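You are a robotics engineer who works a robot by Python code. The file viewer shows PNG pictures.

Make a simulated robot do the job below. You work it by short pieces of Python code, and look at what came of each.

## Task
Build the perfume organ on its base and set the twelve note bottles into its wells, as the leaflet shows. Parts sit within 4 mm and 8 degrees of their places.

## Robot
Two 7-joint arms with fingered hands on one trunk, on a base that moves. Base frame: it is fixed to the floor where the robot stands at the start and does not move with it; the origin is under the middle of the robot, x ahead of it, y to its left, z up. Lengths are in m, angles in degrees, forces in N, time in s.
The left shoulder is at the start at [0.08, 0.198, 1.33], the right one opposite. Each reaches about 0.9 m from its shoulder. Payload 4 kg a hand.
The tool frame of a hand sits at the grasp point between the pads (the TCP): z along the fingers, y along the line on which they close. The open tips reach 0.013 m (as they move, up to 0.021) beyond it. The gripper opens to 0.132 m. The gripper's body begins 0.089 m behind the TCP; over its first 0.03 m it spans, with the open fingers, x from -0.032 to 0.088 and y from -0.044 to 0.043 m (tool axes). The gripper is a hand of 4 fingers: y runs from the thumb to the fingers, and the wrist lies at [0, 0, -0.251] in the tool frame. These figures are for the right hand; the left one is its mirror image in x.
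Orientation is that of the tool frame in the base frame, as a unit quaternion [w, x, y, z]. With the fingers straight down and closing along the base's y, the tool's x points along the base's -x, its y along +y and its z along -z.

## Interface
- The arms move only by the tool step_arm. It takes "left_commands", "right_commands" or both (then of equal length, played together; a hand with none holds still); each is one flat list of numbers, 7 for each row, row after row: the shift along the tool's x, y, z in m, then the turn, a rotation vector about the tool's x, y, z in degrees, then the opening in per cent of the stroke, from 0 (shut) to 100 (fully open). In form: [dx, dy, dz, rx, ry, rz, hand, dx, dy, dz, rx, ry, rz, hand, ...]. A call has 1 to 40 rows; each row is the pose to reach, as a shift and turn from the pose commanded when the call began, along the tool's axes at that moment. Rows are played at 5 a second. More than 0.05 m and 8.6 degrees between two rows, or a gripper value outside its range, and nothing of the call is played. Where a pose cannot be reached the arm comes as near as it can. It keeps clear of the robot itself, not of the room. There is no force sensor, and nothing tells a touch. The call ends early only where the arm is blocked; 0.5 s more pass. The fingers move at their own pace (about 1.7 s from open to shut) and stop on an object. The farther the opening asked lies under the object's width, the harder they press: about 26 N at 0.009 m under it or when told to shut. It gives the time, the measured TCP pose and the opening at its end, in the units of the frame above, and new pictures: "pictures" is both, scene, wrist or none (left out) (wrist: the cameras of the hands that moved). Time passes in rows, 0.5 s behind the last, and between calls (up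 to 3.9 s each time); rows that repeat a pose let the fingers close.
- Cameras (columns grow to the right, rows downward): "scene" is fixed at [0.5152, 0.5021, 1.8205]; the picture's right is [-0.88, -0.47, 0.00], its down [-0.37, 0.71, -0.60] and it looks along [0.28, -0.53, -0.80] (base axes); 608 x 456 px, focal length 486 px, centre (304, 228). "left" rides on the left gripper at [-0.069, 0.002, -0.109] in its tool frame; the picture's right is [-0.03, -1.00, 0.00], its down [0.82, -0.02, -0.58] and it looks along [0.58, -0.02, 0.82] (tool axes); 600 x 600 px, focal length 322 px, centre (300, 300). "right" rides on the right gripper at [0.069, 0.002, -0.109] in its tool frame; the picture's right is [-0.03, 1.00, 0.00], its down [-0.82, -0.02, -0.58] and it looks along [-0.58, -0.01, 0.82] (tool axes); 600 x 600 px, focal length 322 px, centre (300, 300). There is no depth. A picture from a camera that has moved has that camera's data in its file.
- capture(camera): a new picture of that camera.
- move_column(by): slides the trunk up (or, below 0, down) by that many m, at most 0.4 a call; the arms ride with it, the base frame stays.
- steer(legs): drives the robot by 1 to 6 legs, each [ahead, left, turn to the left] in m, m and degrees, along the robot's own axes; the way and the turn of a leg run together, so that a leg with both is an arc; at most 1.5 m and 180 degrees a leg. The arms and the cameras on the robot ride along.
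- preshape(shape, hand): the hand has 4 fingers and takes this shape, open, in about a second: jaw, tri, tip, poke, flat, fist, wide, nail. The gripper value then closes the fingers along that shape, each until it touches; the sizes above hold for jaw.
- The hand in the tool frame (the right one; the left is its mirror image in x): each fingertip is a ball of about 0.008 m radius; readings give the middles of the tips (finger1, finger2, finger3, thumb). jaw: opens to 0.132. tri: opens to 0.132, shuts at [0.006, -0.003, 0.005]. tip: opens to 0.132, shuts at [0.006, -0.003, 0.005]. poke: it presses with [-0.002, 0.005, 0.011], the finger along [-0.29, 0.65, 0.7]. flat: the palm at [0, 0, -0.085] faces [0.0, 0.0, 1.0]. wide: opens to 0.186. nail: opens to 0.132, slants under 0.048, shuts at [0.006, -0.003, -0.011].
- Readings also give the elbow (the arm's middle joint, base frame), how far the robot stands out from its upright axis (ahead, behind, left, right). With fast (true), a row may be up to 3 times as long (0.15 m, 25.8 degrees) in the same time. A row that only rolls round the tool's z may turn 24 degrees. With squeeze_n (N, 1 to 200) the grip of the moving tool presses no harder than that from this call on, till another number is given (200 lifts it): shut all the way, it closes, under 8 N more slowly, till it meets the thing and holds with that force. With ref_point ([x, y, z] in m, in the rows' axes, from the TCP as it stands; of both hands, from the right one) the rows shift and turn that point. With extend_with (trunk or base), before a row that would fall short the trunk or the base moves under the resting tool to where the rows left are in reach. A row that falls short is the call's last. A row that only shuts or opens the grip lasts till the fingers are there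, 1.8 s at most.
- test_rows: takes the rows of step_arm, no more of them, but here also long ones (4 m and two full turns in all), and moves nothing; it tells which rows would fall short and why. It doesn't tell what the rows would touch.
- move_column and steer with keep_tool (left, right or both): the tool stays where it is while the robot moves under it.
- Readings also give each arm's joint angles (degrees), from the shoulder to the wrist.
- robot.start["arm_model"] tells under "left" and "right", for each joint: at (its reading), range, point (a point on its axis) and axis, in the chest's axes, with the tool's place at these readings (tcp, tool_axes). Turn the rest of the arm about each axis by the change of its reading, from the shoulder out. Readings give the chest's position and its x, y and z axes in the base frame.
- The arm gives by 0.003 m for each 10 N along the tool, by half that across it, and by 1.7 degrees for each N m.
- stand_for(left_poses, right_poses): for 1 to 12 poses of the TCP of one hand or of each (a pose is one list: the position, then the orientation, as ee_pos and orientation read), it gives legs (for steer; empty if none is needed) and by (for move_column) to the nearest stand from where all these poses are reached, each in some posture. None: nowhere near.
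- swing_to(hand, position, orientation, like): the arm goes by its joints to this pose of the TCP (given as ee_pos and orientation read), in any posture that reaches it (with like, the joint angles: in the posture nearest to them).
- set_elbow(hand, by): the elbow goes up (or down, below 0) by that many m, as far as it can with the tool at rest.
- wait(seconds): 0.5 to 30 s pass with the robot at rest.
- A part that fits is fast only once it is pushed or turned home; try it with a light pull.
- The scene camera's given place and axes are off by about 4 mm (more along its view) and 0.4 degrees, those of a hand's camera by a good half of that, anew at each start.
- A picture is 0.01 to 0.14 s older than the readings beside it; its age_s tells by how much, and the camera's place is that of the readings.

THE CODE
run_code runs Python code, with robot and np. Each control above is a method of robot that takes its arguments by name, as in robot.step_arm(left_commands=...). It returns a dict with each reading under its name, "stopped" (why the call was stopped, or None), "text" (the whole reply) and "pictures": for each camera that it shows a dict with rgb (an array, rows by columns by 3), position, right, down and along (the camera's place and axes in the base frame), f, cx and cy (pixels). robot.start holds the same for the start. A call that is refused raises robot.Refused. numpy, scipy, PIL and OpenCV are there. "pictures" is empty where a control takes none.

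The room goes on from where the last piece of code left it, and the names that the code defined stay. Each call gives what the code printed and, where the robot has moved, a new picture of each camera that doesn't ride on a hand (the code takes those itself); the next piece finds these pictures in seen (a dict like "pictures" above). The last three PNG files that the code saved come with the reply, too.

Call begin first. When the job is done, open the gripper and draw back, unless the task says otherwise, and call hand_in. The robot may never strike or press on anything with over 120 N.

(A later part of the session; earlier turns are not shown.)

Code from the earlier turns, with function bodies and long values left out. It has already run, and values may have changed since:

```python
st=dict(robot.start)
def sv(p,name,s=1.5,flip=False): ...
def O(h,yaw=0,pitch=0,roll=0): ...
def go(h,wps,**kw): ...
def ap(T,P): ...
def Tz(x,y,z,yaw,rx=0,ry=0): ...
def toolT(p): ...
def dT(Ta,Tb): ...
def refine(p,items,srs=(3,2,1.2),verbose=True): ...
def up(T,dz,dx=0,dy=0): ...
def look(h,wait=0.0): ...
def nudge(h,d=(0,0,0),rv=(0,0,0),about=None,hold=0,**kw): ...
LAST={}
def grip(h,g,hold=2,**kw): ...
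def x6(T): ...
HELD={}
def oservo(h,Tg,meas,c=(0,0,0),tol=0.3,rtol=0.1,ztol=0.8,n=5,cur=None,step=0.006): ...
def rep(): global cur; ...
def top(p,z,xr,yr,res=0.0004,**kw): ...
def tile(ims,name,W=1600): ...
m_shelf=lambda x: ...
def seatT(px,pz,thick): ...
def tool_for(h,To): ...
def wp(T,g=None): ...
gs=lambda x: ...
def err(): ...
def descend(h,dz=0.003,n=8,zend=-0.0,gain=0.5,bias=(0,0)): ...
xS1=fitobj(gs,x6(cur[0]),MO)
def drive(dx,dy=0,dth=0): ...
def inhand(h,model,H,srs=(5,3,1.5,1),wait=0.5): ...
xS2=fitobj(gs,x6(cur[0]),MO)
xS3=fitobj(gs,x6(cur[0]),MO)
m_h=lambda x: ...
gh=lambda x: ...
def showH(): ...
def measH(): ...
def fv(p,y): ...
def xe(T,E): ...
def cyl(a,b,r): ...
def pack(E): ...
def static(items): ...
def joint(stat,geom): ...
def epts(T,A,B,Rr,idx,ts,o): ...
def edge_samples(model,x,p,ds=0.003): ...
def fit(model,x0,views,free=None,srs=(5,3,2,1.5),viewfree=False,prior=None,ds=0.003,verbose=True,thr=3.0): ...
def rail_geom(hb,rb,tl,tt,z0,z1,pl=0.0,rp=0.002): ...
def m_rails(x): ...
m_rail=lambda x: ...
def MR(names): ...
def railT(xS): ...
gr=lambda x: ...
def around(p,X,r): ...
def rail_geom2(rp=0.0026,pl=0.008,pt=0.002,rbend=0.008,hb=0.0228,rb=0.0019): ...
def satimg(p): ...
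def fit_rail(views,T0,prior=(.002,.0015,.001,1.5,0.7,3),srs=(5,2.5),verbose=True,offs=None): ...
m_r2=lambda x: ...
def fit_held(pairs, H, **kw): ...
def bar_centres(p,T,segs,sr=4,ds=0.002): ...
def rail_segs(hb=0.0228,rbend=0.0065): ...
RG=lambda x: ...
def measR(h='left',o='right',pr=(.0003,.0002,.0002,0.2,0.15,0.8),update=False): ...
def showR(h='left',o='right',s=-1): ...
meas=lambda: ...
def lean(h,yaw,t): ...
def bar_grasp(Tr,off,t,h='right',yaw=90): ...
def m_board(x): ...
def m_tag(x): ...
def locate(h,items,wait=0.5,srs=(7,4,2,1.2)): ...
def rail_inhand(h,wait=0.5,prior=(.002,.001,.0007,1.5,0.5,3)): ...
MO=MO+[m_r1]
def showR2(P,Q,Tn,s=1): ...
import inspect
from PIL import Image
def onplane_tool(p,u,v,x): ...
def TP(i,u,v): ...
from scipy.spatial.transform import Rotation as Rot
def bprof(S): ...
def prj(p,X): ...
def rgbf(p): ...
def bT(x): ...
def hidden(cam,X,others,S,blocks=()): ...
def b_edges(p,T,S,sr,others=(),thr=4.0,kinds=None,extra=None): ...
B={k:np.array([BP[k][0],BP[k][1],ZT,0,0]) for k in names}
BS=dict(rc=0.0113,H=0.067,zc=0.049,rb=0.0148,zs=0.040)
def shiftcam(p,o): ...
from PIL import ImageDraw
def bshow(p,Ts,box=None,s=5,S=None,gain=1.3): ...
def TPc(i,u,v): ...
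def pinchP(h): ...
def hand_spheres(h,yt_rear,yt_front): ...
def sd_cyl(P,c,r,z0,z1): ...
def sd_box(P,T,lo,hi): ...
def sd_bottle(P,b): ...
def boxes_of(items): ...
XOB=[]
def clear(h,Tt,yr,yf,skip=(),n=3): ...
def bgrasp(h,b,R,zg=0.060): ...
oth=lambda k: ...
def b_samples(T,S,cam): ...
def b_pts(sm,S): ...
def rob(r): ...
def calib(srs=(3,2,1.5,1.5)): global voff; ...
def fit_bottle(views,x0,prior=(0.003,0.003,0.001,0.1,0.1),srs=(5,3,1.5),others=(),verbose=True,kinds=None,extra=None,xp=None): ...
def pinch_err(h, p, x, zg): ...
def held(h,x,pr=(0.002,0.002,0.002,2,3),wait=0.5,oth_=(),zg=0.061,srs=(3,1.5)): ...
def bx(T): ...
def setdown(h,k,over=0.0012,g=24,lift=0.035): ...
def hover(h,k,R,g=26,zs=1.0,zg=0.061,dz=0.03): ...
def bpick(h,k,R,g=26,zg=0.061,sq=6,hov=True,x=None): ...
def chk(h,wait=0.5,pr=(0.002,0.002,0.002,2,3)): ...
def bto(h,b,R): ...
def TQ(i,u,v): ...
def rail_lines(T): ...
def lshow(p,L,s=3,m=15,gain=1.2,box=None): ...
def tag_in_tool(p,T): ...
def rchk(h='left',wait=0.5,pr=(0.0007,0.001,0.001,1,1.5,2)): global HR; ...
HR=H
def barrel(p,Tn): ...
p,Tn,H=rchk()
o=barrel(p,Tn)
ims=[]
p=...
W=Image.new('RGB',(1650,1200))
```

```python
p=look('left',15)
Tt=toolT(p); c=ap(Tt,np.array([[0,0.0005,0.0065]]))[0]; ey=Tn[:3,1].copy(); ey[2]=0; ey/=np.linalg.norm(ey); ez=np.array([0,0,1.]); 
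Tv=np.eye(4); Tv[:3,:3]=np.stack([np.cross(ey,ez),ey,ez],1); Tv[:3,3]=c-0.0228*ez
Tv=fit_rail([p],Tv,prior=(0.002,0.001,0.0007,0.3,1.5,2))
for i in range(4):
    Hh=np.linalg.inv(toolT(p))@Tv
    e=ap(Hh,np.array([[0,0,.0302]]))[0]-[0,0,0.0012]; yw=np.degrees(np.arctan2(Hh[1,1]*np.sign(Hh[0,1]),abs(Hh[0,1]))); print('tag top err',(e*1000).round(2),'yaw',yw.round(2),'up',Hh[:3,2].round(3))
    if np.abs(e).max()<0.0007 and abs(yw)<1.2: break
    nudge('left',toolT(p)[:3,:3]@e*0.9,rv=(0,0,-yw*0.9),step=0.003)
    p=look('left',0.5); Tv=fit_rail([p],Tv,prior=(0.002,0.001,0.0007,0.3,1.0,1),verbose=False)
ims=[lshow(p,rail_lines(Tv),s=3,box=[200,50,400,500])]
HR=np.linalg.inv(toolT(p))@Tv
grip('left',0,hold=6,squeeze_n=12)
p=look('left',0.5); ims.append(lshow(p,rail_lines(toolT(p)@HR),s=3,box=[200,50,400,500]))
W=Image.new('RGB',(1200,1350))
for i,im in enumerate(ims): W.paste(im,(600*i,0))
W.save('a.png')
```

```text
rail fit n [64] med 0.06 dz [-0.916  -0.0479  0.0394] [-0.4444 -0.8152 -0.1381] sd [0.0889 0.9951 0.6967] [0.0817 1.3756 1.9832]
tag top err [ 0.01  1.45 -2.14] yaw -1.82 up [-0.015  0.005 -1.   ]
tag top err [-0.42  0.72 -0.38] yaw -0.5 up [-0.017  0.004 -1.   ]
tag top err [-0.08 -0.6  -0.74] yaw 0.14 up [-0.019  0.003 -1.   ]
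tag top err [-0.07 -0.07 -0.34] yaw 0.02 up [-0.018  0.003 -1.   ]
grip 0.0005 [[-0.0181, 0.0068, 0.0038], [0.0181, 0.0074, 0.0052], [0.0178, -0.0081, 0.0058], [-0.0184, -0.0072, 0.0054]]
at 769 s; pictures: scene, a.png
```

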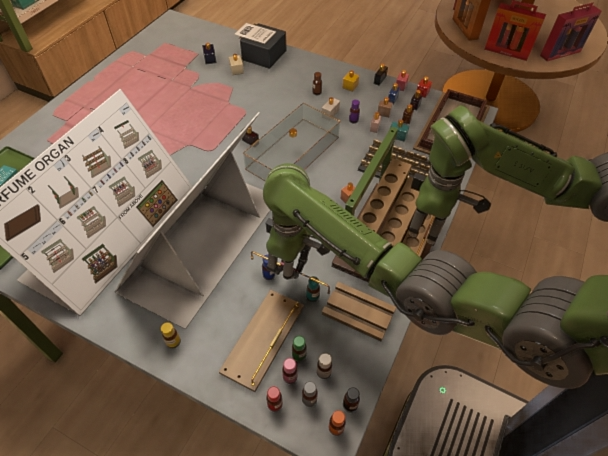

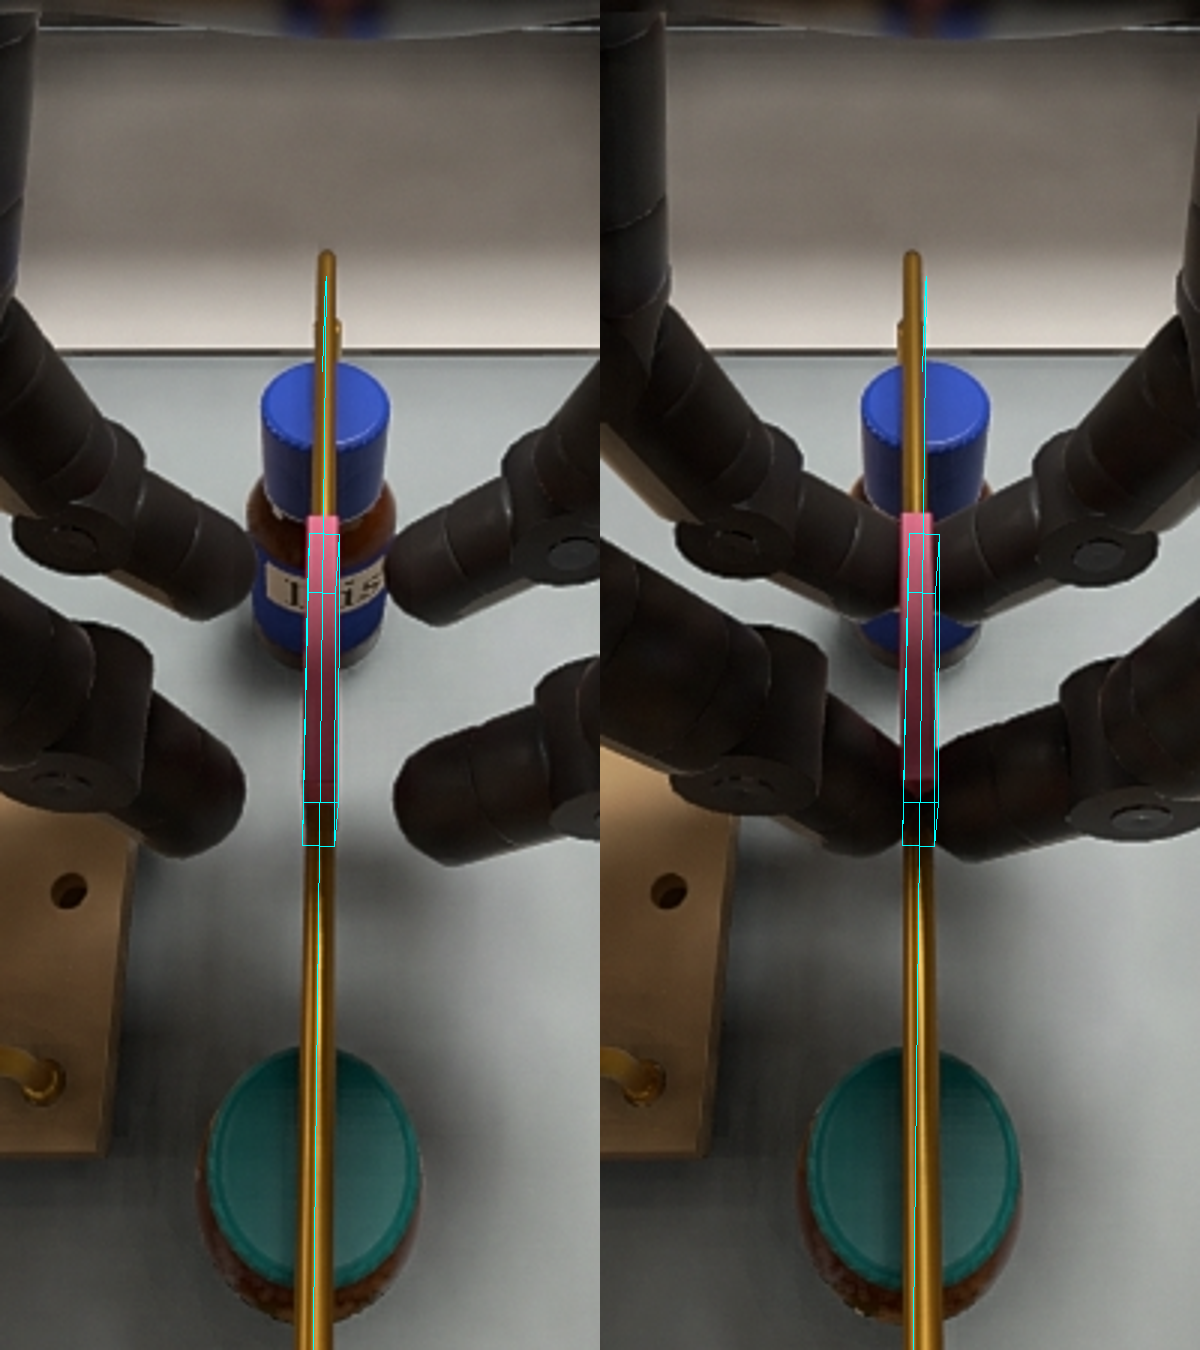

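```python
im=Image.fromarray(np.clip((p['rgb']/255.)**0.6*255,0,255).astype(np.uint8)).crop((265,215,320,345)).resize((550,1300),Image.BICUBIC).rotate(180)
d=ImageDraw.Draw(im)
for v in range(220,345,10): d.line([(0,(345-v)*10),(30,(345-v)*10)],fill=(255,255,0)); d.text((32,(345-v)*10-5),str(v),fill=(255,255,0))
im.save('a.png')
Tt=toolT(p)
for xx in(-.021,-.018,.021,.024):
    print(xx,[prj(p,ap(Tt,np.array([[xx,0,z]])))[0].round(1) for z in(-0.002,0.001,0.004)])
```

```text
-0.021 [array([292.6, 235.9]), array([292.8, 232.5]), array([292.9, 229.3])]
-0.018 [array([292.5, 243.6]), array([292.7, 240.1]), array([292.9, 236.7])]
0.021 [array([291.7, 325.9]), array([291.9, 321.6]), array([292. , 317.3])]
0.024 [array([291.7, 331.2]), array([291.8, 326.8]), array([292. , 322.5])]
at 769 s; pictures: a.png
```

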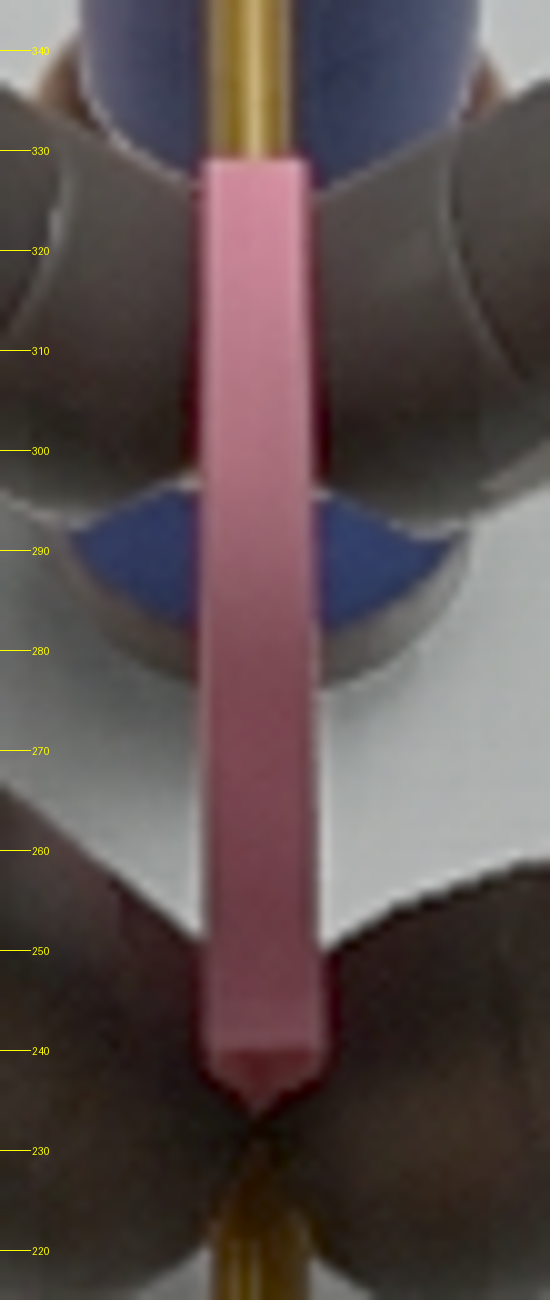

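```python
HR[:3,3]+=[0.0013,0,-0.003]
nudge('left',(0,0,0.008),step=0.003); p,Tn,H=rchk(pr=(0.001,0.0005,0.0005,0.5,2,2)); HR=H
ims=[lshow(p,rail_lines(Tn),s=2,box=[200,50,400,500])]
go('left',[((0.80,0.03,0.99),O('left',-2),0)],step=0.012); p,Tn,H=rchk()
go('left',[((0.70,0.05,0.99),O('left',-50),0),((0.63,0.05,0.99),O('left',-90),0)],step=0.02,rstep=6); p,Tn,H=rchk()
ims.append(lshow(p,rail_lines(Tn),s=2,box=[200,50,400,500]))
tile(ims,'a.png')
```

```text
tips [6.8 7.4 8.1 7.2] tag in tool [ 1.35 -0.85  5.46] axis [-1.     0.022  0.012] up [-0.011  0.007 -1.   ]
left at [0.8    0.0297 0.9923] err mm [ 0.  -0.3  2.3] deg 0.40 w 0.0005
tips [6.8 7.4 8.1 7.2] tag in tool [ 1.35 -0.82  5.45] axis [-1.     0.022  0.012] up [-0.012  0.006 -1.   ]
left at [0.6292 0.0522 0.9886] err mm [-0.8  2.2 -1.4] deg 0.42 w 0.0005
tips [6.8 7.4 8.1 7.2] tag in tool [ 1.34 -0.8   5.47] axis [-1.     0.021  0.011] up [-0.011  0.007 -1.   ]
at 777 s; pictures: scene, a.png
```

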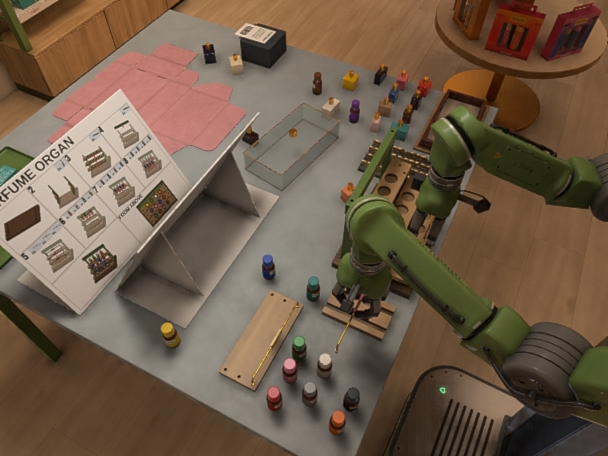

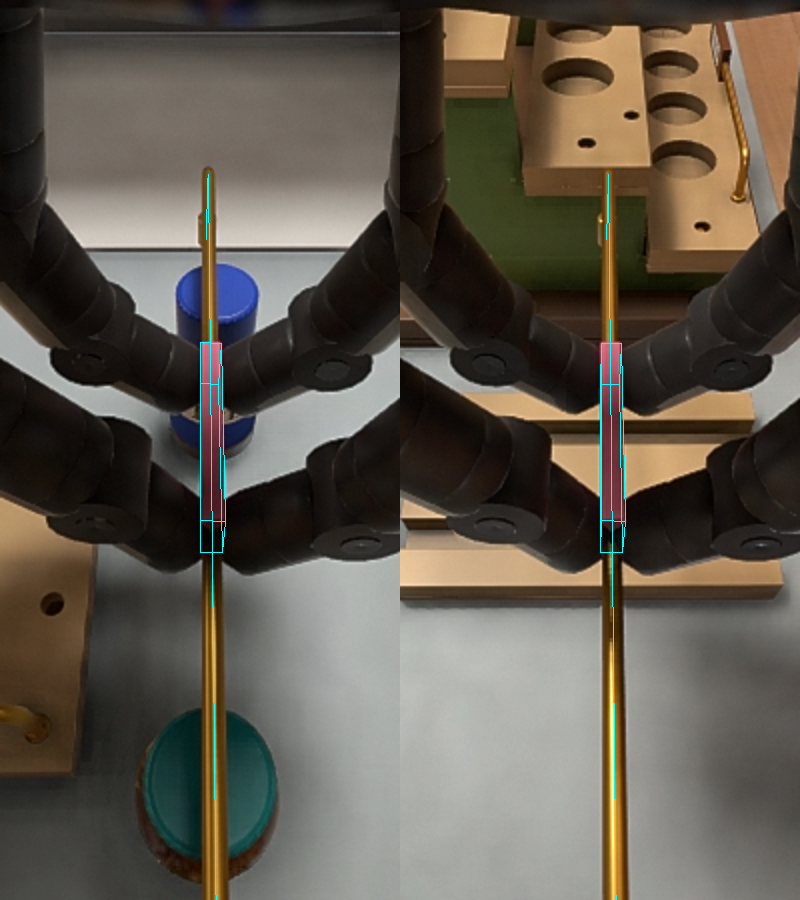

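```python
go('left',[((0.65,0.04,1.03),O('left',-90),0)],step=0.02)
drive(-0.05,-0.155); p,Tn,H=rchk()
go('right',[((0.53,-0.35,1.03),O('right',30),100),((0.535,-0.375,0.995),O('right',45),100)])
TG=railT(xS2); print(x6(TG))
HELD['left']=HR.copy() if not isinstance(HELD.get('left'),dict) else HELD['left']
print(type(HELD),HELD.keys(),type(LAST))
Tt=up(TG,0.03)@np.linalg.inv(HR); print(x6(Tt),clear('left',Tt,8,8),clear('left',up(TG,-0.0015)@np.linalg.inv(HR),14,14))
go('left',[((0.61,-0.16,1.03),O('left',-90),0),wp(Tt,0)],step=0.02); p,Tn,H=rchk()
q=look('right',0.5)
tile([lshow(p,rail_lines(Tn),s=2,box=[100,0,500,600]),lshow(q,rail_lines(Tn),s=2,box=[100,0,500,600])],'a.png')
```

```text
left at [0.6503 0.0384 1.0305] err mm [ 0.3 -1.6  0.5] deg 0.34 w 0.0005
base [0.1666, -0.2163, -0.2]
tips [6.8 7.4 8.1 7.2] tag in tool [ 1.33 -0.85  5.48] axis [-1.     0.022  0.01 ] up [-0.01   0.008 -1.   ]
right at [ 0.5343 -0.3746  0.9968] err mm [-0.7  0.4  1.8] deg 0.21 w 0.1316
[ 0.6256 -0.2181  0.9528  1.394   0.      0.    ]
<class 'dict'> dict_keys(['right', 'left']) <class 'dict'>
[  0.6248  -0.2168   1.0109 -89.8516 179.6187   0.6525] [(np.float64(26.3), '<lambda>'), (np.float64(44.8), '<lambda>'), (np.float64(46.1), '<lambda>')] [(np.float64(3.3), '<lambda>'), (np.float64(13.2), '<lambda>'), (np.float64(37.8), 'm_tag')]
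left at [ 0.624  -0.2182  1.0123] err mm [-0.8 -1.4  1.4] deg 0.48 w 0.0005
tips [6.8 7.4 8.1 7.2] tag in tool [ 1.37 -0.86  5.44] axis [-1.     0.019  0.013] up [-0.013  0.006 -1.   ]
at 787 s; pictures: scene, a.png
```

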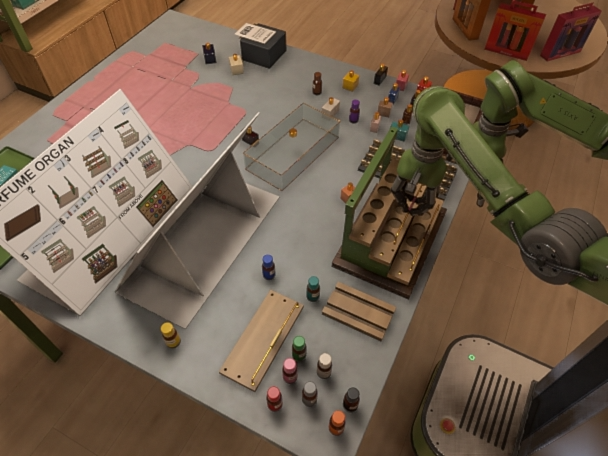

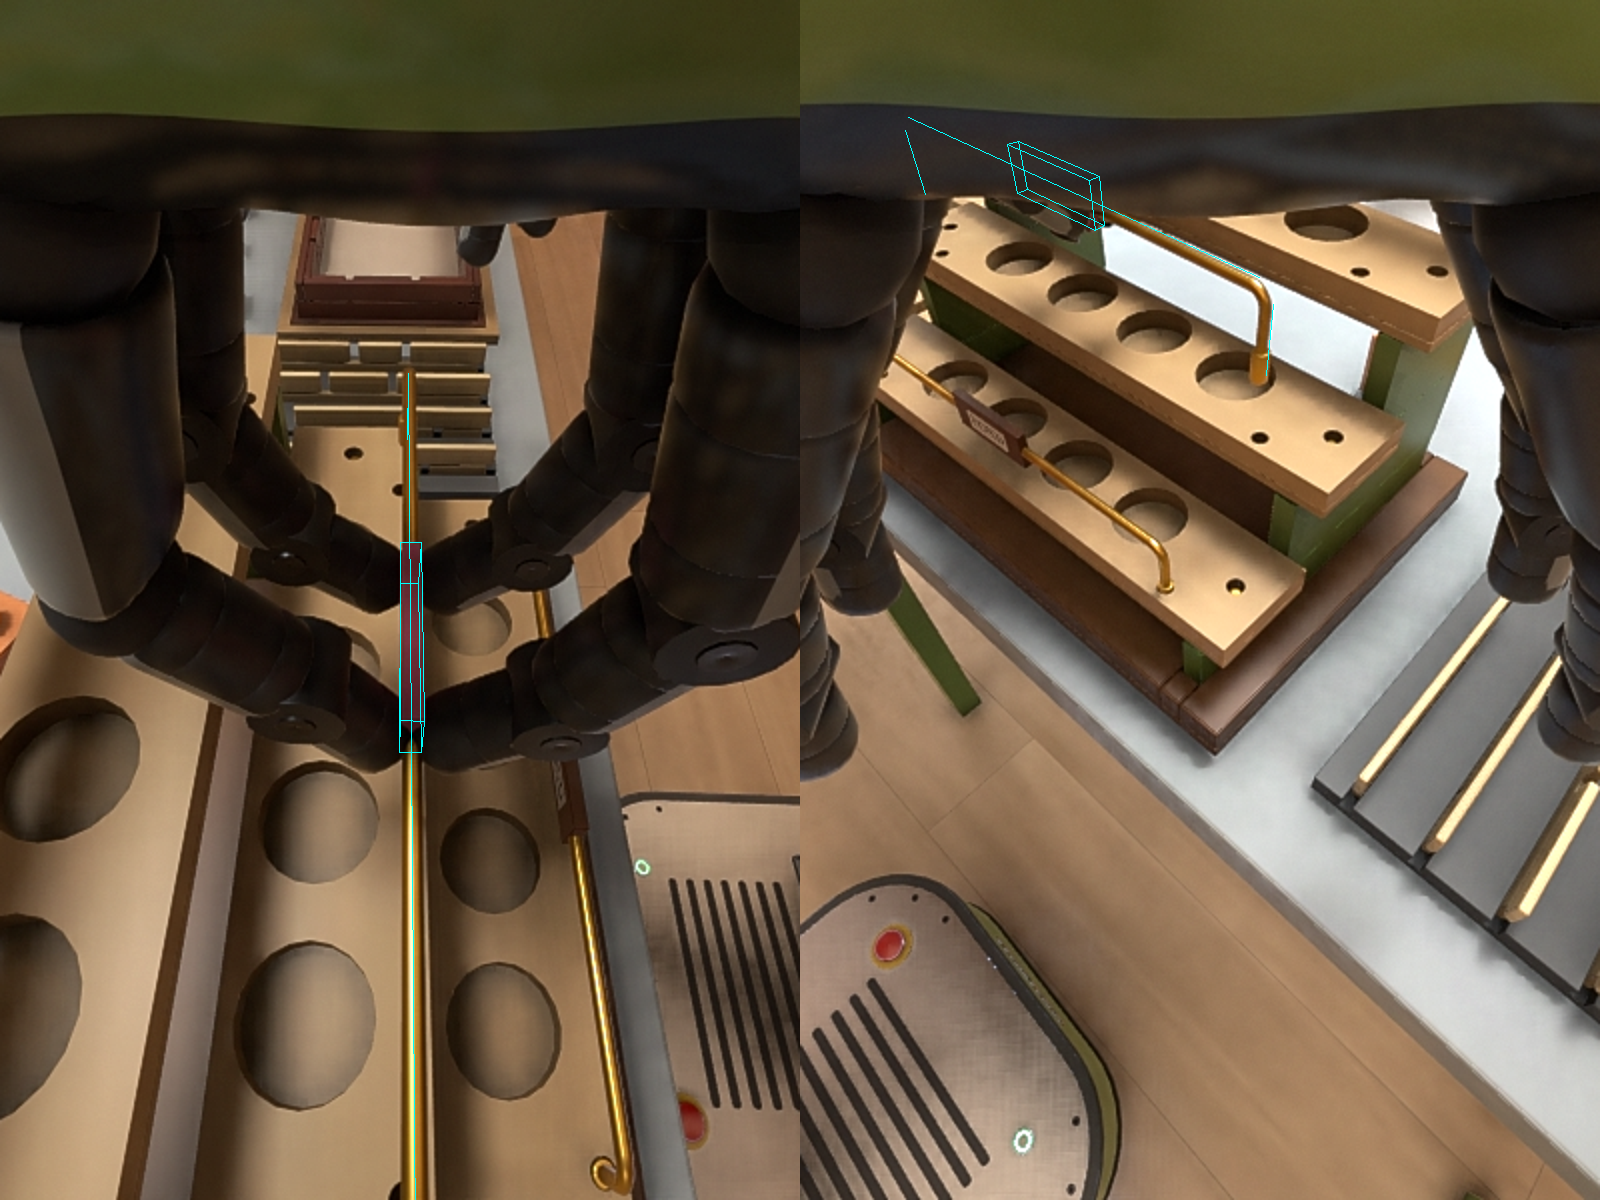

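```python
HELD['left']=HR.copy()
r=locate('left',MO); print(type(r)); 
pairs=[]
for pos,yaw in [((0.535,-0.375,1.015),45),((0.51,-0.30,1.02),22),((0.565,-0.40,1.015),65)]:
    go('right',[(pos,O('right',yaw),100)])
    P=locate('left',MO); Q=locate('right',MO)
    pairs.append((P,Q))
print(type(P))
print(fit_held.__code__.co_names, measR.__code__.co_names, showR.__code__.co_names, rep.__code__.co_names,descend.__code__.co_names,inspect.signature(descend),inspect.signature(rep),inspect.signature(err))
```

```text
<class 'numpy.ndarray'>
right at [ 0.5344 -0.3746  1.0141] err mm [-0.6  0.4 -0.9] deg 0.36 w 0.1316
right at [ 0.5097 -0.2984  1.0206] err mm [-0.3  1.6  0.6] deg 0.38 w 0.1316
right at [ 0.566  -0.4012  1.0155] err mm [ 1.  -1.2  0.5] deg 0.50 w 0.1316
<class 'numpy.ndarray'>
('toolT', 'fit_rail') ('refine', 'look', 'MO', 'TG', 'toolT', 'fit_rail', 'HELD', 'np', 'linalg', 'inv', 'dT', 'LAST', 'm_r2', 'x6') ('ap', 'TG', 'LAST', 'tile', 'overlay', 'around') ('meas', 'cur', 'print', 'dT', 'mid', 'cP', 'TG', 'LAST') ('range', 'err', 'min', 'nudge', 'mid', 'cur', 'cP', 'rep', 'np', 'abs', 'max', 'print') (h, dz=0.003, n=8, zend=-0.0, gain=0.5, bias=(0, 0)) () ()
at 795 s; pictures: scene
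```

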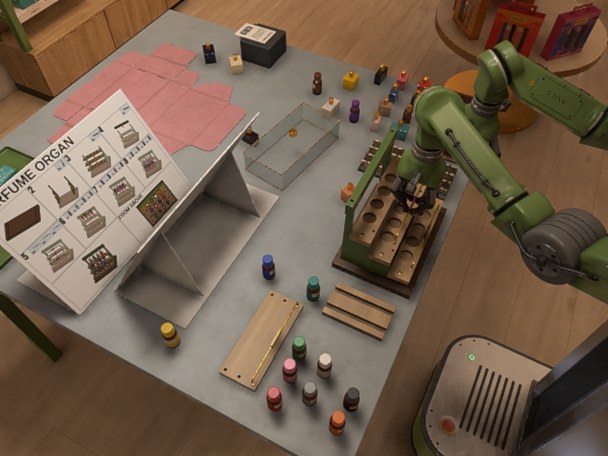

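```python
pairs=[]
for pos,yaw in [((0.565,-0.40,1.015),65),((0.51,-0.30,1.02),22),((0.535,-0.375,1.012),45)]:
    go('right',[(pos,O('right',yaw),100)])
    P=refine(look('left',0.5),MO,srs=(5,3,2,1.2)); Q=refine(look('right'),MO,srs=(5,3,2,1.2))
    pairs.append((P,Q))
out=fit_held(pairs,HR,prior=(0.002,0.003,0.003,2,1.5,3)); print(out)
out=fit_held(pairs,out if out[2,3]<0.1 else np.linalg.inv(toolT(pairs[0][0]))@out,prior=(0.002,0.003,0.003,2,1.5,3)); print(out, HR)
```

```text
right at [ 0.5637 -0.3993  1.0155] err mm [-1.3  0.7  0.5] deg 0.16 w 0.1316
n 594 med|r| 0.23 in<0.5: 0.82 x [0.]
  cam shift [-0.67  0.95 -0.92] [ 0.02 -0.01 -0.02]
n 1445 med|r| 0.19 in<0.5: 0.85 x [0.]
  cam shift [0.29 0.17 0.38] [ 0.02 -0.04 -0.05]
right at [ 0.5109 -0.2994  1.0197] err mm [ 0.9  0.6 -0.3] deg 0.61 w 0.1316
n 580 med|r| 0.24 in<0.5: 0.83 x [0.]
  cam shift [-0.46  0.84 -1.01] [ 0.03 -0.01 -0.03]
n 1166 med|r| 0.23 in<0.5: 0.85 x [0.]
  cam shift [ 0.18 -1.17 -0.82] [-0.05  0.04 -0.06]
right at [ 0.5339 -0.3744  1.0147] err mm [-1.1  0.6  2.7] deg 0.38 w 0.1316
n 596 med|r| 0.23 in<0.5: 0.82 x [0.]
  cam shift [-0.69  0.98 -0.92] [ 0.02 -0.02 -0.03]
n 1260 med|r| 0.24 in<0.5: 0.82 x [0.]
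  cam shift [ 0.7  -0.38  0.16] [-0.01 -0.05 -0.09]
rail fit n [64, 50, 64, 53, 64, 51] med 0.15 dz [0.109  0.3204 0.0218] [-0.325   0.418   1.0373] sd [0.0248 0.0915 0.2099] [0.0178 0.1841 0.3692]
[[-0.0159 -0.9999 -0.0044  0.0011]
 [-0.9998  0.0159 -0.0116 -0.0006]
 [ 0.0116  0.0042 -0.9999  0.028 ]
 [ 0.      0.      0.      1.    ]]
rail fit n [64, 50, 64, 53, 64, 51] med 0.17 dz [-0.0008  0.0051 -0.0128] [ 0.0007 -0.0013 -0.0589] sd [0.025  0.0897 0.2063] [0.0169 0.1814 0.3676]
[[-0.0159 -0.9999 -0.0044  0.0011]
 [-0.9998  0.0159 -0.0105 -0.0007]
 [ 0.0106  0.0042 -0.9999  0.028 ]
 [ 0.      0.      0.      1.    ]] [[-0.0217 -0.9997 -0.0114  0.0016]
 [-0.9997  0.0217  0.0067 -0.001 ]
 [-0.0064  0.0115 -0.9999  0.0281]
 [ 0.      0.      0.      1.    ]]
at 800 s; pictures: scene
```

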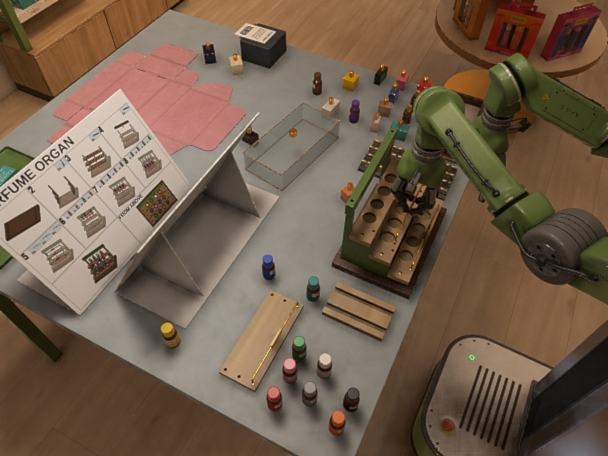

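```python
HR=out.copy(); HELD['left']=HR.copy()
go('right',[((0.54,-0.375,1.0),O('right',45),100)])
meas=lambda: measR('left','right')
cP=np.zeros(3)
cur=oservo('left',up(TG,0.016),meas,cP,tol=0.6,rtol=0.25,n=4)
cur=oservo('left',up(TG,0.0095),meas,cP,tol=0.35,rtol=0.17,n=6,cur=cur)
showR('left','right')
```

```text
right at [ 0.5426 -0.3762  0.9981] err mm [ 2.6 -1.2 -1.9] deg 0.43 w 0.1316
   0 [-1.47  1.64 16.34] [ 0.41  1.04 -0.5 ] slip [ 0.09  0.04 -0.05] [ 0.02 -0.22  0.01]
   1 [0.07 0.48 0.24] [-0.07 -0.15 -0.06] slip [ 0.08 -0.03  0.05] [-0.03 -0.2  -0.02]
   0 [0.07 0.48 6.74] [-0.07 -0.15 -0.06] slip [ 0.08 -0.03  0.05] [-0.03 -0.2  -0.02]
   1 [-0.1  -0.    0.18] [-0.12  0.03 -0.05] slip [ 0.03 -0.12  0.18] [-0.08 -0.09 -0.03]
at 803 s; pictures: scene, a.png
```

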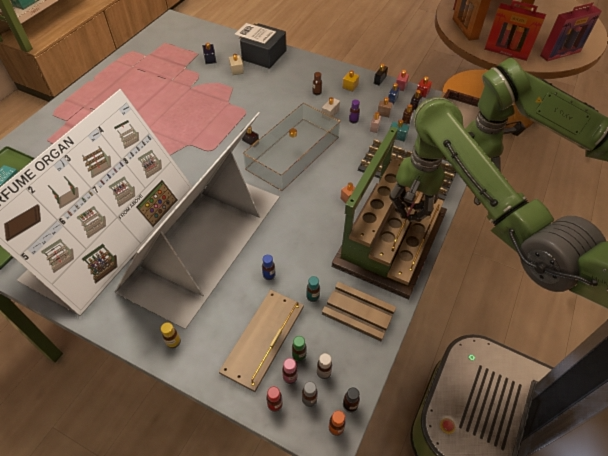

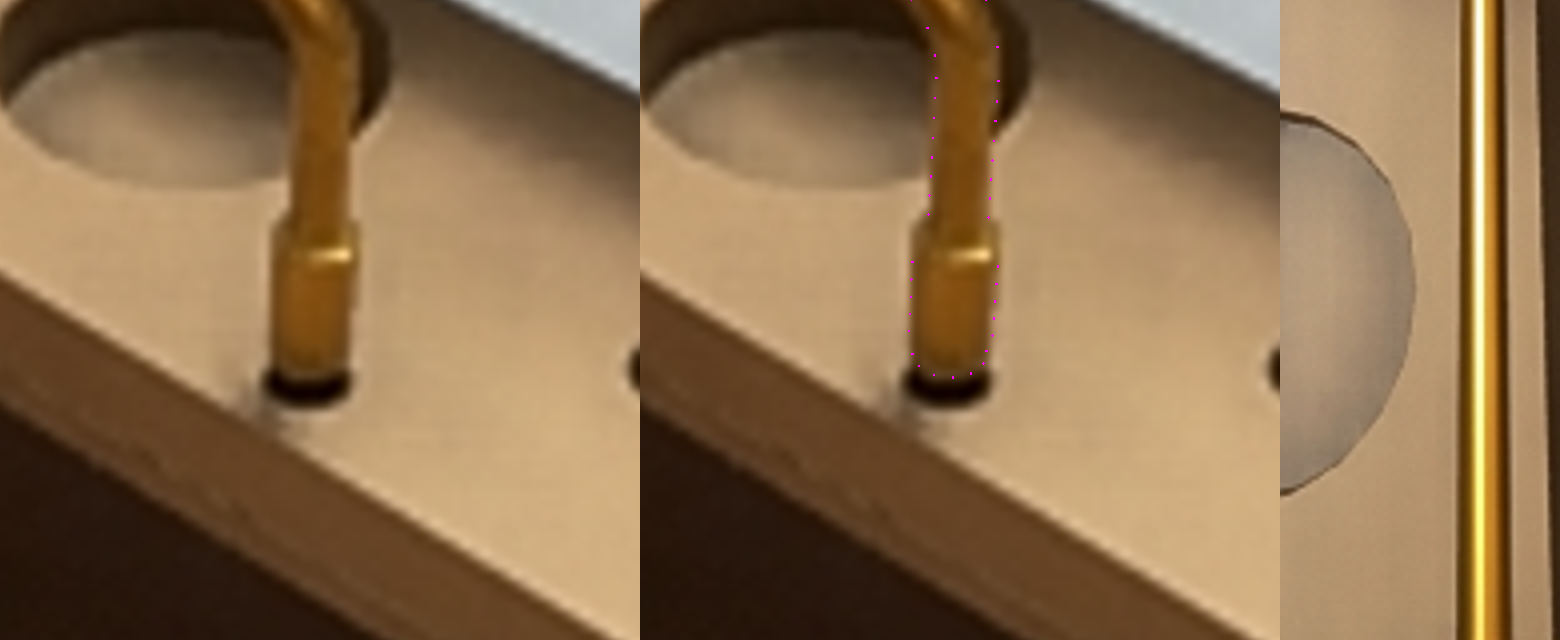

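```python
descend('left',dz=0.002,n=3,zend=-0.0015)
showR('left','right')
```

```text
[-0.43 -0.08  7.36] [ 0.13 -0.18 -0.04] slip [ 0.09 -0.11 -0.19] [ 0.15 -0.23 -0.03] tool [ 0.6241 -0.2171  0.9884]
[ 0.17 -0.55  5.17] [ 0.19  0.13 -0.06] slip [-0.02 -0.02 -0.23] [ 0.16 -0.03 -0.01] tool [ 0.6249 -0.2177  0.9863]
[ 0.38 -0.25  3.31] [ 0.04  0.14 -0.15] slip [-0.05 -0.09 -0.16] [ 0.05  0.06 -0.09] tool [ 0.6251 -0.2173  0.9843]
at 807 s; pictures: scene, a.png
```

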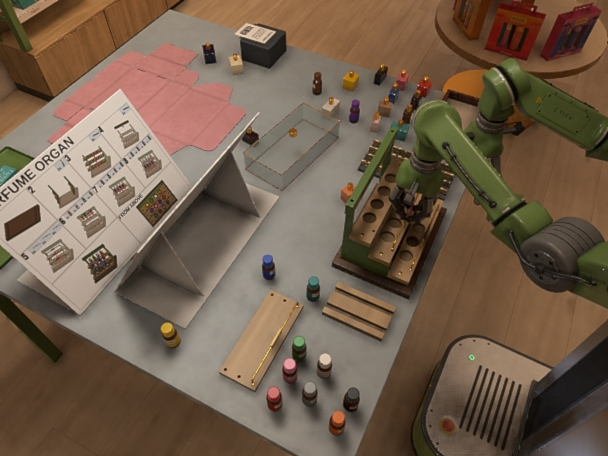

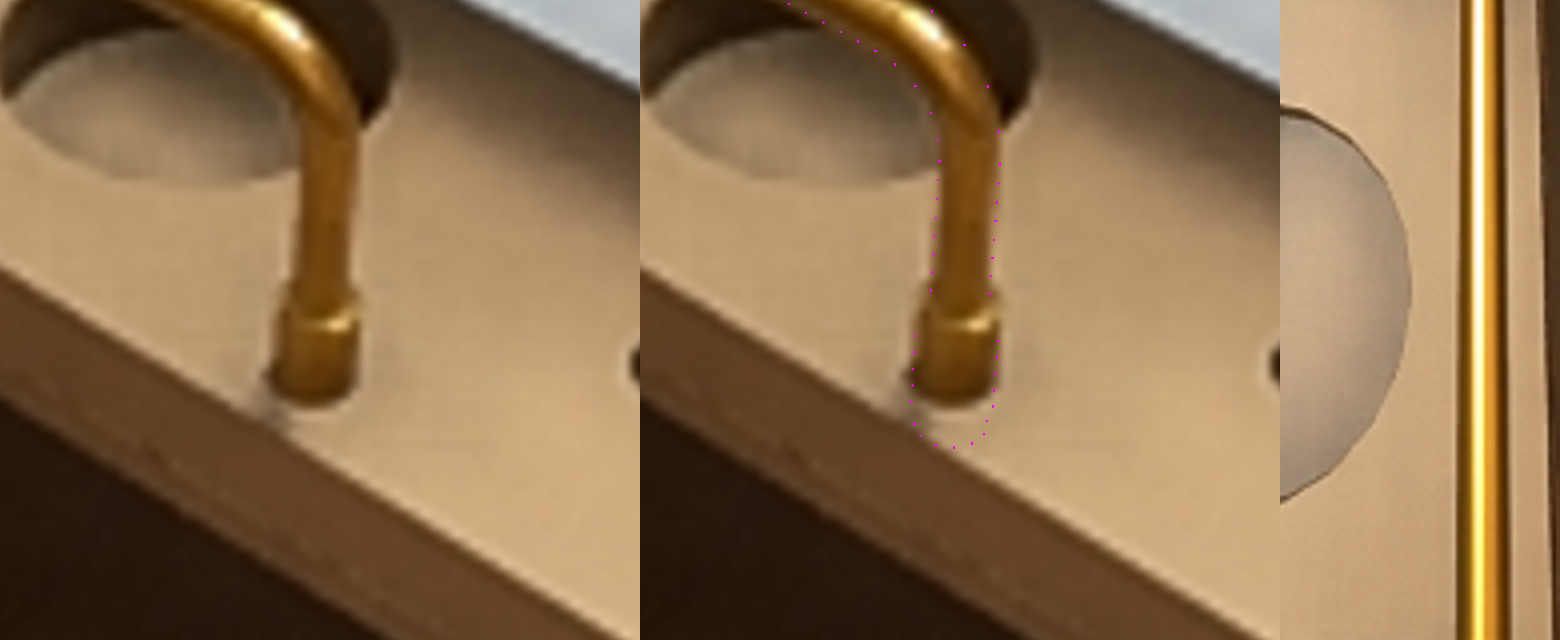

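```python
descend('left',dz=0.002,n=3,zend=-0.0015)
q=look('right'); sv(q,'b.png',2,True)
```

```text
[ 0.09 -0.27  1.77] [ 0.01 -0.16  0.01] slip [ 0.14 -0.21 -0.12] [ 0.06 -0.26 -0.36] tool [ 0.6246 -0.2172  0.9828]
[-0.27  0.44 -1.16] [ 0.02 -0.02  0.16] slip [ 0.14 -0.01 -0.04] [ 0.08 -0.19 -0.27] tool [ 0.6243 -0.2167  0.9798]
at 809 s; pictures: scene, b.png
```

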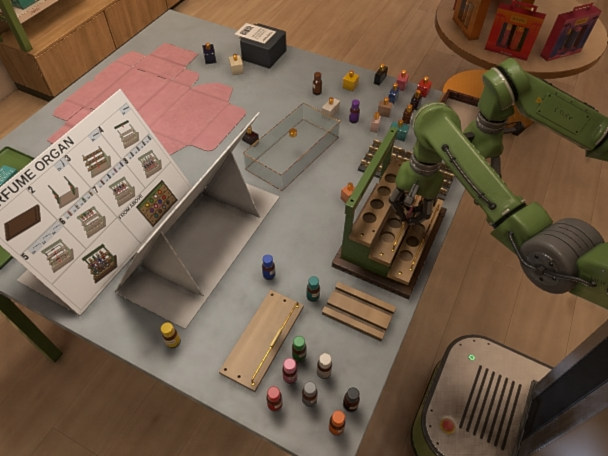

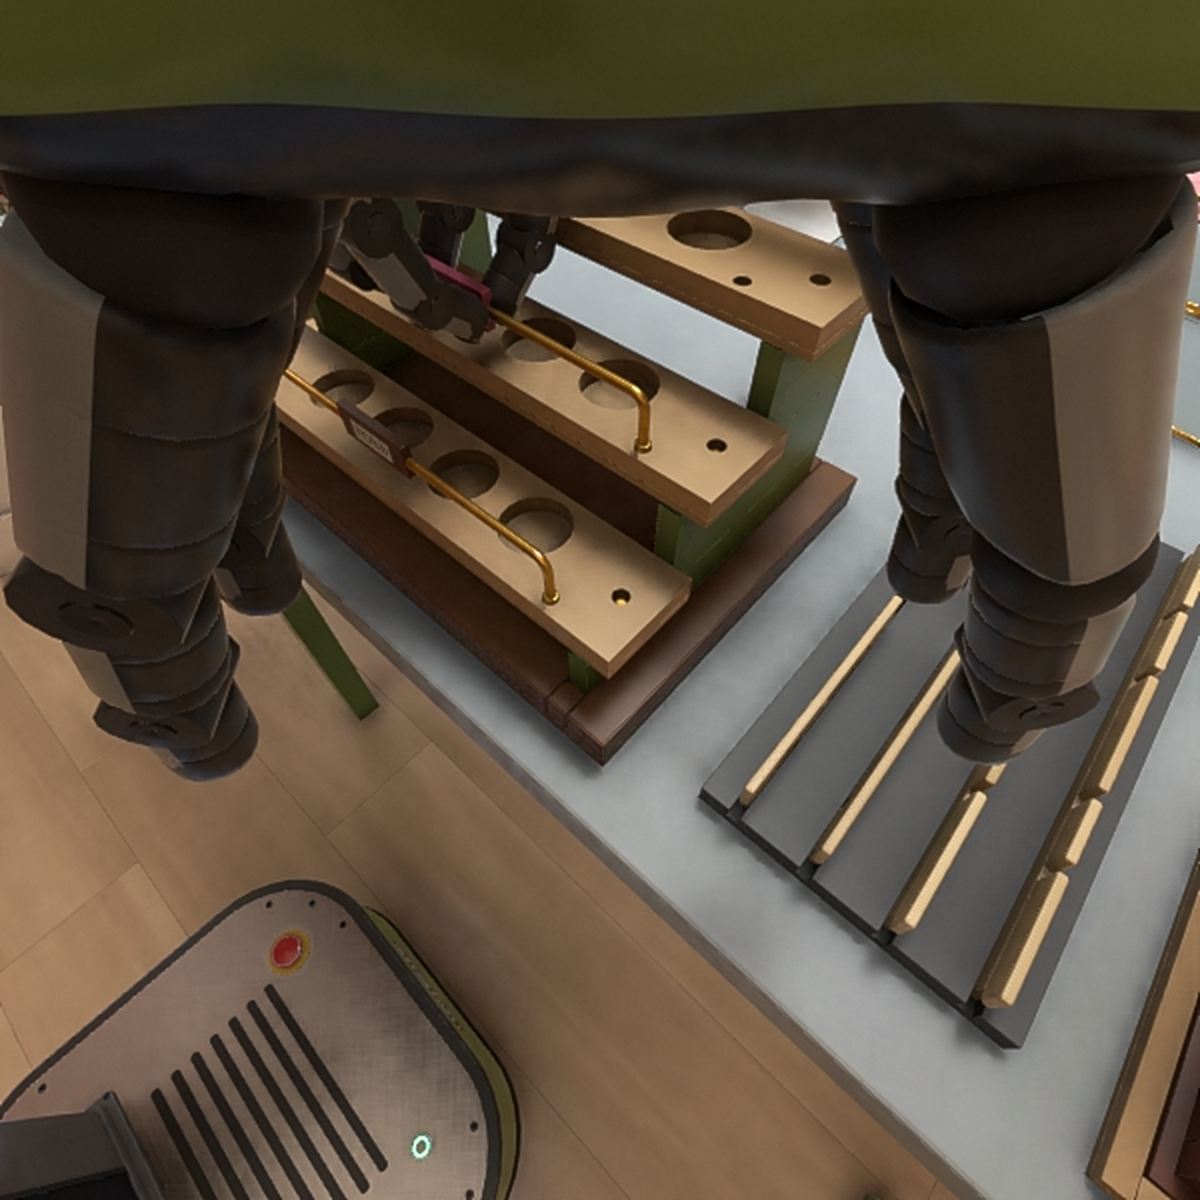

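```python
nudge('left',(0,0,-0.0005)); grip('left',8,hold=4)
nudge('left',(0,0,0.02),step=0.007)
go('left',[((0.60,-0.19,1.04),O('left',-90),8),((0.56,-0.10,1.03),O('left',-40),100)],hold=4)
P=refine(look('left',0.5),MO,srs=(5,3,2,1.2)); Q=refine(look('right'),MO,srs=(5,3,2,1.2))
Tp=fit_rail([P,Q],up(TG,-0.0015)); print(dT(Tp,TG))
tile([lshow(P,rail_lines(Tp),s=3),lshow(Q,rail_lines(Tp),s=3)],'a.png')
```

```text
grip 0.0122 [[-0.0178, 0.0133, 0.0051], [0.018, 0.0128, 0.005], [0.0185, -0.014, 0.0048], [-0.0182, -0.0136, 0.0052]]
left at [ 0.5622 -0.0992  1.0312] err mm [2.2 0.8 1.2] deg 0.26 w 0.1317
n 1661 med|r| 0.21 in<0.5: 0.87 x [0.]
  cam shift [-0.44 -0.13 -0.6 ] [ 0.03 -0.02 -0.12]
n 1161 med|r| 0.24 in<0.5: 0.77 x [0.]
  cam shift [ 0.48 -0.05 -1.32] [-0.    0.01 -0.11]
rail fit n [112, 66] med 0.17 dz [ 0.4216  0.337  -0.4075] [-0.1011 -0.1966  2.1243] sd [0.1764 0.0905 0.2133] [0.0773 0.1167 0.6784]
(array([-0.51,  0.24, -1.89]), array([-0.25,  2.12, -0.1 ]))
at 816 s; pictures: scene, a.png
```

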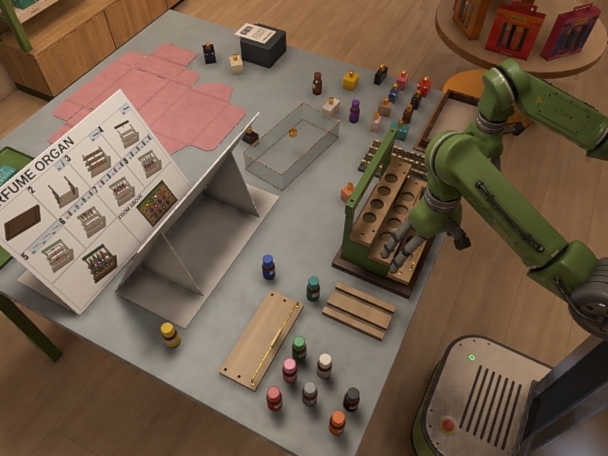

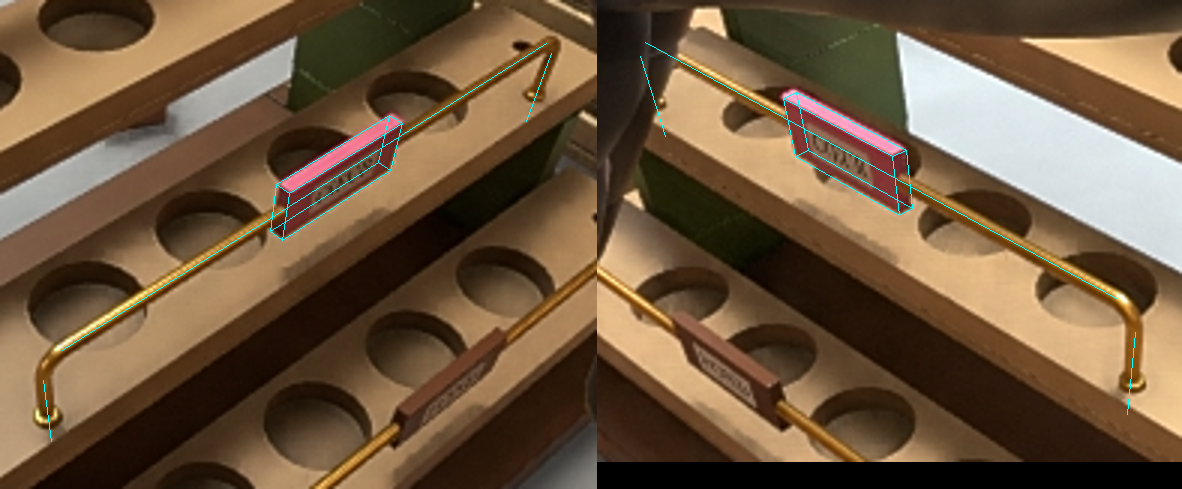

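```python
TPK=Tp.copy(); MO.append((m_tag,x6(up(TG,-0.0015)))); OB=boxes_of(MO)
XS=[xS1,xS2,xS3]
def wellP(row,i):  # row 0 bottom..2 top; i 0..3 left to right; seated base centre
    x=XS[row]; T=Tz(x[0],x[1],x[2],x[3]); return ap(T,np.array([[0.004,0.066-0.044*i,-0.008]]))[0]
for r_ in range(3):
    T=up(railT(XS[r_]),-0.0015)
    XOB.append(('bar%d'%r_,T,np.array([-.002,-.098,.0208]),np.array([.002,.098,.0248])))
    XOB.append(('tag%d'%r_,T,np.array([-.003,-.021,.015]),np.array([.003,.021,.0302])))
    for s_ in(1,-1): XOB.append(('leg%d'%r_,T,np.array([-.002,s_*.096-.002,0]),np.array([.002,s_*.096+.002,.0248])))
OB=[(('shelf' if abs(hi[0]-0.024)<1e-4 else 'header') if nm=='<lambda>' else nm,T,lo,hi) for nm,T,lo,hi in OB]
def OP(h,yaw,pitch): return Rot.from_euler('z',yaw,degrees=True)*Rot.from_euler('y',-pitch,degrees=True)*O(h,0)
print(OP('left',0,25).as_matrix()[:,2], lean('left',-90,9).as_matrix().round(3))
ROWS={2:['yellow','green','white','orange'],1:['purple','pink','blue','red'],0:['teal','brown','grey','black']}
Bsave=B
def placeclear(h,row,i,yaw,pitch,present,zg=0.063,dz=0.0015,yo=21.5):
    global B
    Bs=B; B={k:np.r_[wellP(*v),0,0] for k,v in present.items()}
    try:
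        R=OP(h,yaw,pitch); w=wellP(row,i); o=[]
        for z,yr,yf in[(dz,17,14.5),(0.012,17,14.5),(dz,yo,yo),(0.012,yo,yo),(0.024,yo,yo)]:
            o.append(clear(h,bgrasp(h,w+[0,0,z],R,zg),yr,yf,n=1)[0])
    finally: B=Bs
    return min(o)
import itertools,time
t0=time.time()
for row,i,nb in[(2,1,[0]),(2,1,[]),(2,1,[0,2]),(1,1,[0]),(1,1,[0,2]),(1,1,[2]),(0,1,[0,2])]:
    pres={ROWS[r_][j]:(r_,j) for r_ in range(row+1,3) for j in range(4)}; pres.update({ROWS[row][j]:(row,j) for j in nb})
    print('row',row,'well',i,'neighbours',nb)
    for pitch in(0,12,20,28):
        print('  pitch',pitch,[(y,)+tuple(map(str,placeclear('left',row,i,y,pitch,pres))) for y in(-30,-20,0,20,30)])
print(time.time()-t0)
```

```text
[ 0.4226  0.     -0.9063] [[ 0.    -0.988  0.156]
 [-1.    -0.     0.   ]
 [ 0.    -0.156 -0.988]]
row 2 well 1 neighbours [0]
  pitch 0 [(-30, '-10.0', 'header'), (-20, '-3.7', 'header'), (0, '-3.6', 'yellow'), (20, '-1.9', 'header'), (30, '-8.8', 'header')]
  pitch 12 [(-30, '-4.5', 'yellow'), (-20, '-0.9', 'yellow'), (0, '-3.8', 'yellow'), (20, '0.8', 'yellow'), (30, '-2.2', 'header')]
  pitch 20 [(-30, '-4.3', 'yellow'), (-20, '-1.9', 'yellow'), (0, '-4.0', 'yellow'), (20, '1.5', 'yellow'), (30, '-0.4', 'header')]
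  pitch 28 [(-30, '-4.9', 'yellow'), (-20, '-3.0', 'yellow'), (0, '-4.2', 'yellow'), (20, '2.2', 'yellow'), (30, '1.3', 'header')]
row 2 well 1 neighbours []
  pitch 0 [(-30, '-10.0', 'header'), (-20, '-3.7', 'header'), (0, '11.1', 'header'), (20, '-1.9', 'header'), (30, '-8.8', 'header')]
  pitch 12 [(-30, '-4.1', 'header'), (-20, '2.3', 'header'), (0, '13.0', 'header'), (20, '3.9', 'header'), (30, '-2.2', 'header')]
  pitch 20 [(-30, '-2.0', 'header'), (-20, '4.2', 'header'), (0, '10.0', 'tag2'), (20, '5.9', 'header'), (30, '-0.4', 'header')]
  pitch 28 [(-30, '-0.3', 'header'), (-20, '5.7', 'header'), (0, '5.0', 'tag2'), (20, '2.9', 'tag2'), (30, '1.3', 'header')]
row 2 well 1 neighbours [0, 2]
  pitch 0 [(-30, '-10.0', 'header'), (-20, '-3.7', 'header'), (0, '-3.6', 'yellow'), (20, '-1.9', 'header'), (30, '-8.8', 'header')]
  pitch 12 [(-30, '-4.5', 'yellow'), (-20, '-0.9', 'yellow'), (0, '-3.8', 'yellow'), (20, '-1.6', 'white'), (30, '-2.8', 'white')]
  pitch 20 [(-30, '-4.3', 'yellow'), (-20, '-1.9', 'yellow'), (0, '-4.0', 'yellow'), (20, '-2.5', 'white'), (30, '-2.5', 'white')]
  pitch 28 [(-30, '-4.9', 'yellow'), (-20, '-3.0', 'yellow'), (0, '-4.2', 'yellow'), (20, '-3.4', 'white'), (30, '-3.1', 'white')]
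row 1 well 1 neighbours [0]
  pitch 0 [(-30, '-3.2', 'purple'), (-20, '0.6', 'purple'), (0, '-3.6', 'purple'), (20, '-0.5', 'purple'), (30, '-1.4', 'tag2')]
  pitch 12 [(-30, '-4.6', 'purple'), (-20, '-0.9', 'purple'), (0, '-3.8', 'purple'), (20, '0.7', 'purple'), (30, '1.1', 'tag2')]
  pitch 20 [(-30, '-4.4', 'purple'), (-20, '-1.9', 'purple'), (0, '-4.0', 'purple'), (20, '1.4', 'purple'), (30, '2.7', 'tag2')]
  pitch 28 [(-30, '-5.0', 'purple'), (-20, '-2.9', 'purple'), (0, '-4.2', 'purple'), (20, '2.1', 'purple'), (30, '2.9', 'm_tag')]
row 1 well 1 neighbours [0, 2]
  pitch 0 [(-30, '-3.2', 'purple'), (-20, '0.6', 'purple'), (0, '-3.6', 'blue'), (20, '-0.5', 'blue'), (30, '-1.4', 'tag2')]
  pitch 12 [(-30, '-4.6', 'purple'), (-20, '-0.9', 'purple'), (0, '-3.8', 'purple'), (20, '-1.7', 'blue'), (30, '-2.6', 'blue')]
  pitch 20 [(-30, '-4.4', 'purple'), (-20, '-1.9', 'purple'), (0, '-4.0', 'purple'), (20, '-2.5', 'blue'), (30, '-2.3', 'blue')]
  pitch 28 [(-30, '-5.0', 'purple'), (-20, '-2.9', 'purple'), (0, '-4.2', 'purple'), (20, '-3.5', 'blue'), (30, '-2.9', 'blue')]
row 1 well 1 neighbours [2]
  pitch 0 [(-30, '1.2', 'bar2'), (-20, '0.6', 'blue'), (0, '-3.6', 'blue'), (20, '-0.5', 'blue'), (30, '-1.4', 'tag2')]
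  pitch 12 [(-30, '3.0', 'bar2'), (-20, '1.8', 'blue'), (0, '-3.6', 'blue'), (20, '-1.7', 'blue'), (30, '-2.6', 'blue')]
  pitch 20 [(-30, '4.0', 'bar2'), (-20, '2.6', 'blue'), (0, '-3.7', 'blue'), (20, '-2.5', 'blue'), (30, '-2.3', 'blue')]
  pitch 28 [(-30, '5.0', 'bar2'), (-20, '3.3', 'blue'), (0, '-3.8', 'blue'), (20, '-3.5', 'blue'), (30, '-2.9', 'blue')]
row 0 well 1 neighbours [0, 2]
  pitch 0 [(-30, '-3.1', 'teal'), (-20, '0.5', 'teal'), (0, '-3.6', 'teal'), (20, '-0.4', 'grey'), (30, '-1.4', 'grey')]
  pitch 12 [(-30, '-4.5', 'teal'), (-20, '-0.9', 'teal'), (0, '-3.8', 'teal'), (20, '-1.6', 'grey'), (30, '-2.7', 'grey')]
  pitch 20 [(-30, '-4.3', 'teal'), (-20, '-1.9', 'teal'), (0, '-4.0', 'teal'), (20, '-2.5', 'grey'), (30, '-2.4', 'grey')]
  pitch 28 [(-30, '-4.9', 'teal'), (-20, '-3.0', 'teal'), (0, '-4.2', 'teal'), (20, '-3.4', 'grey'), (30, '-3.0', 'grey')]
2.4947683811187744
at 816 s; pictures: none, as the robot has not moved
```

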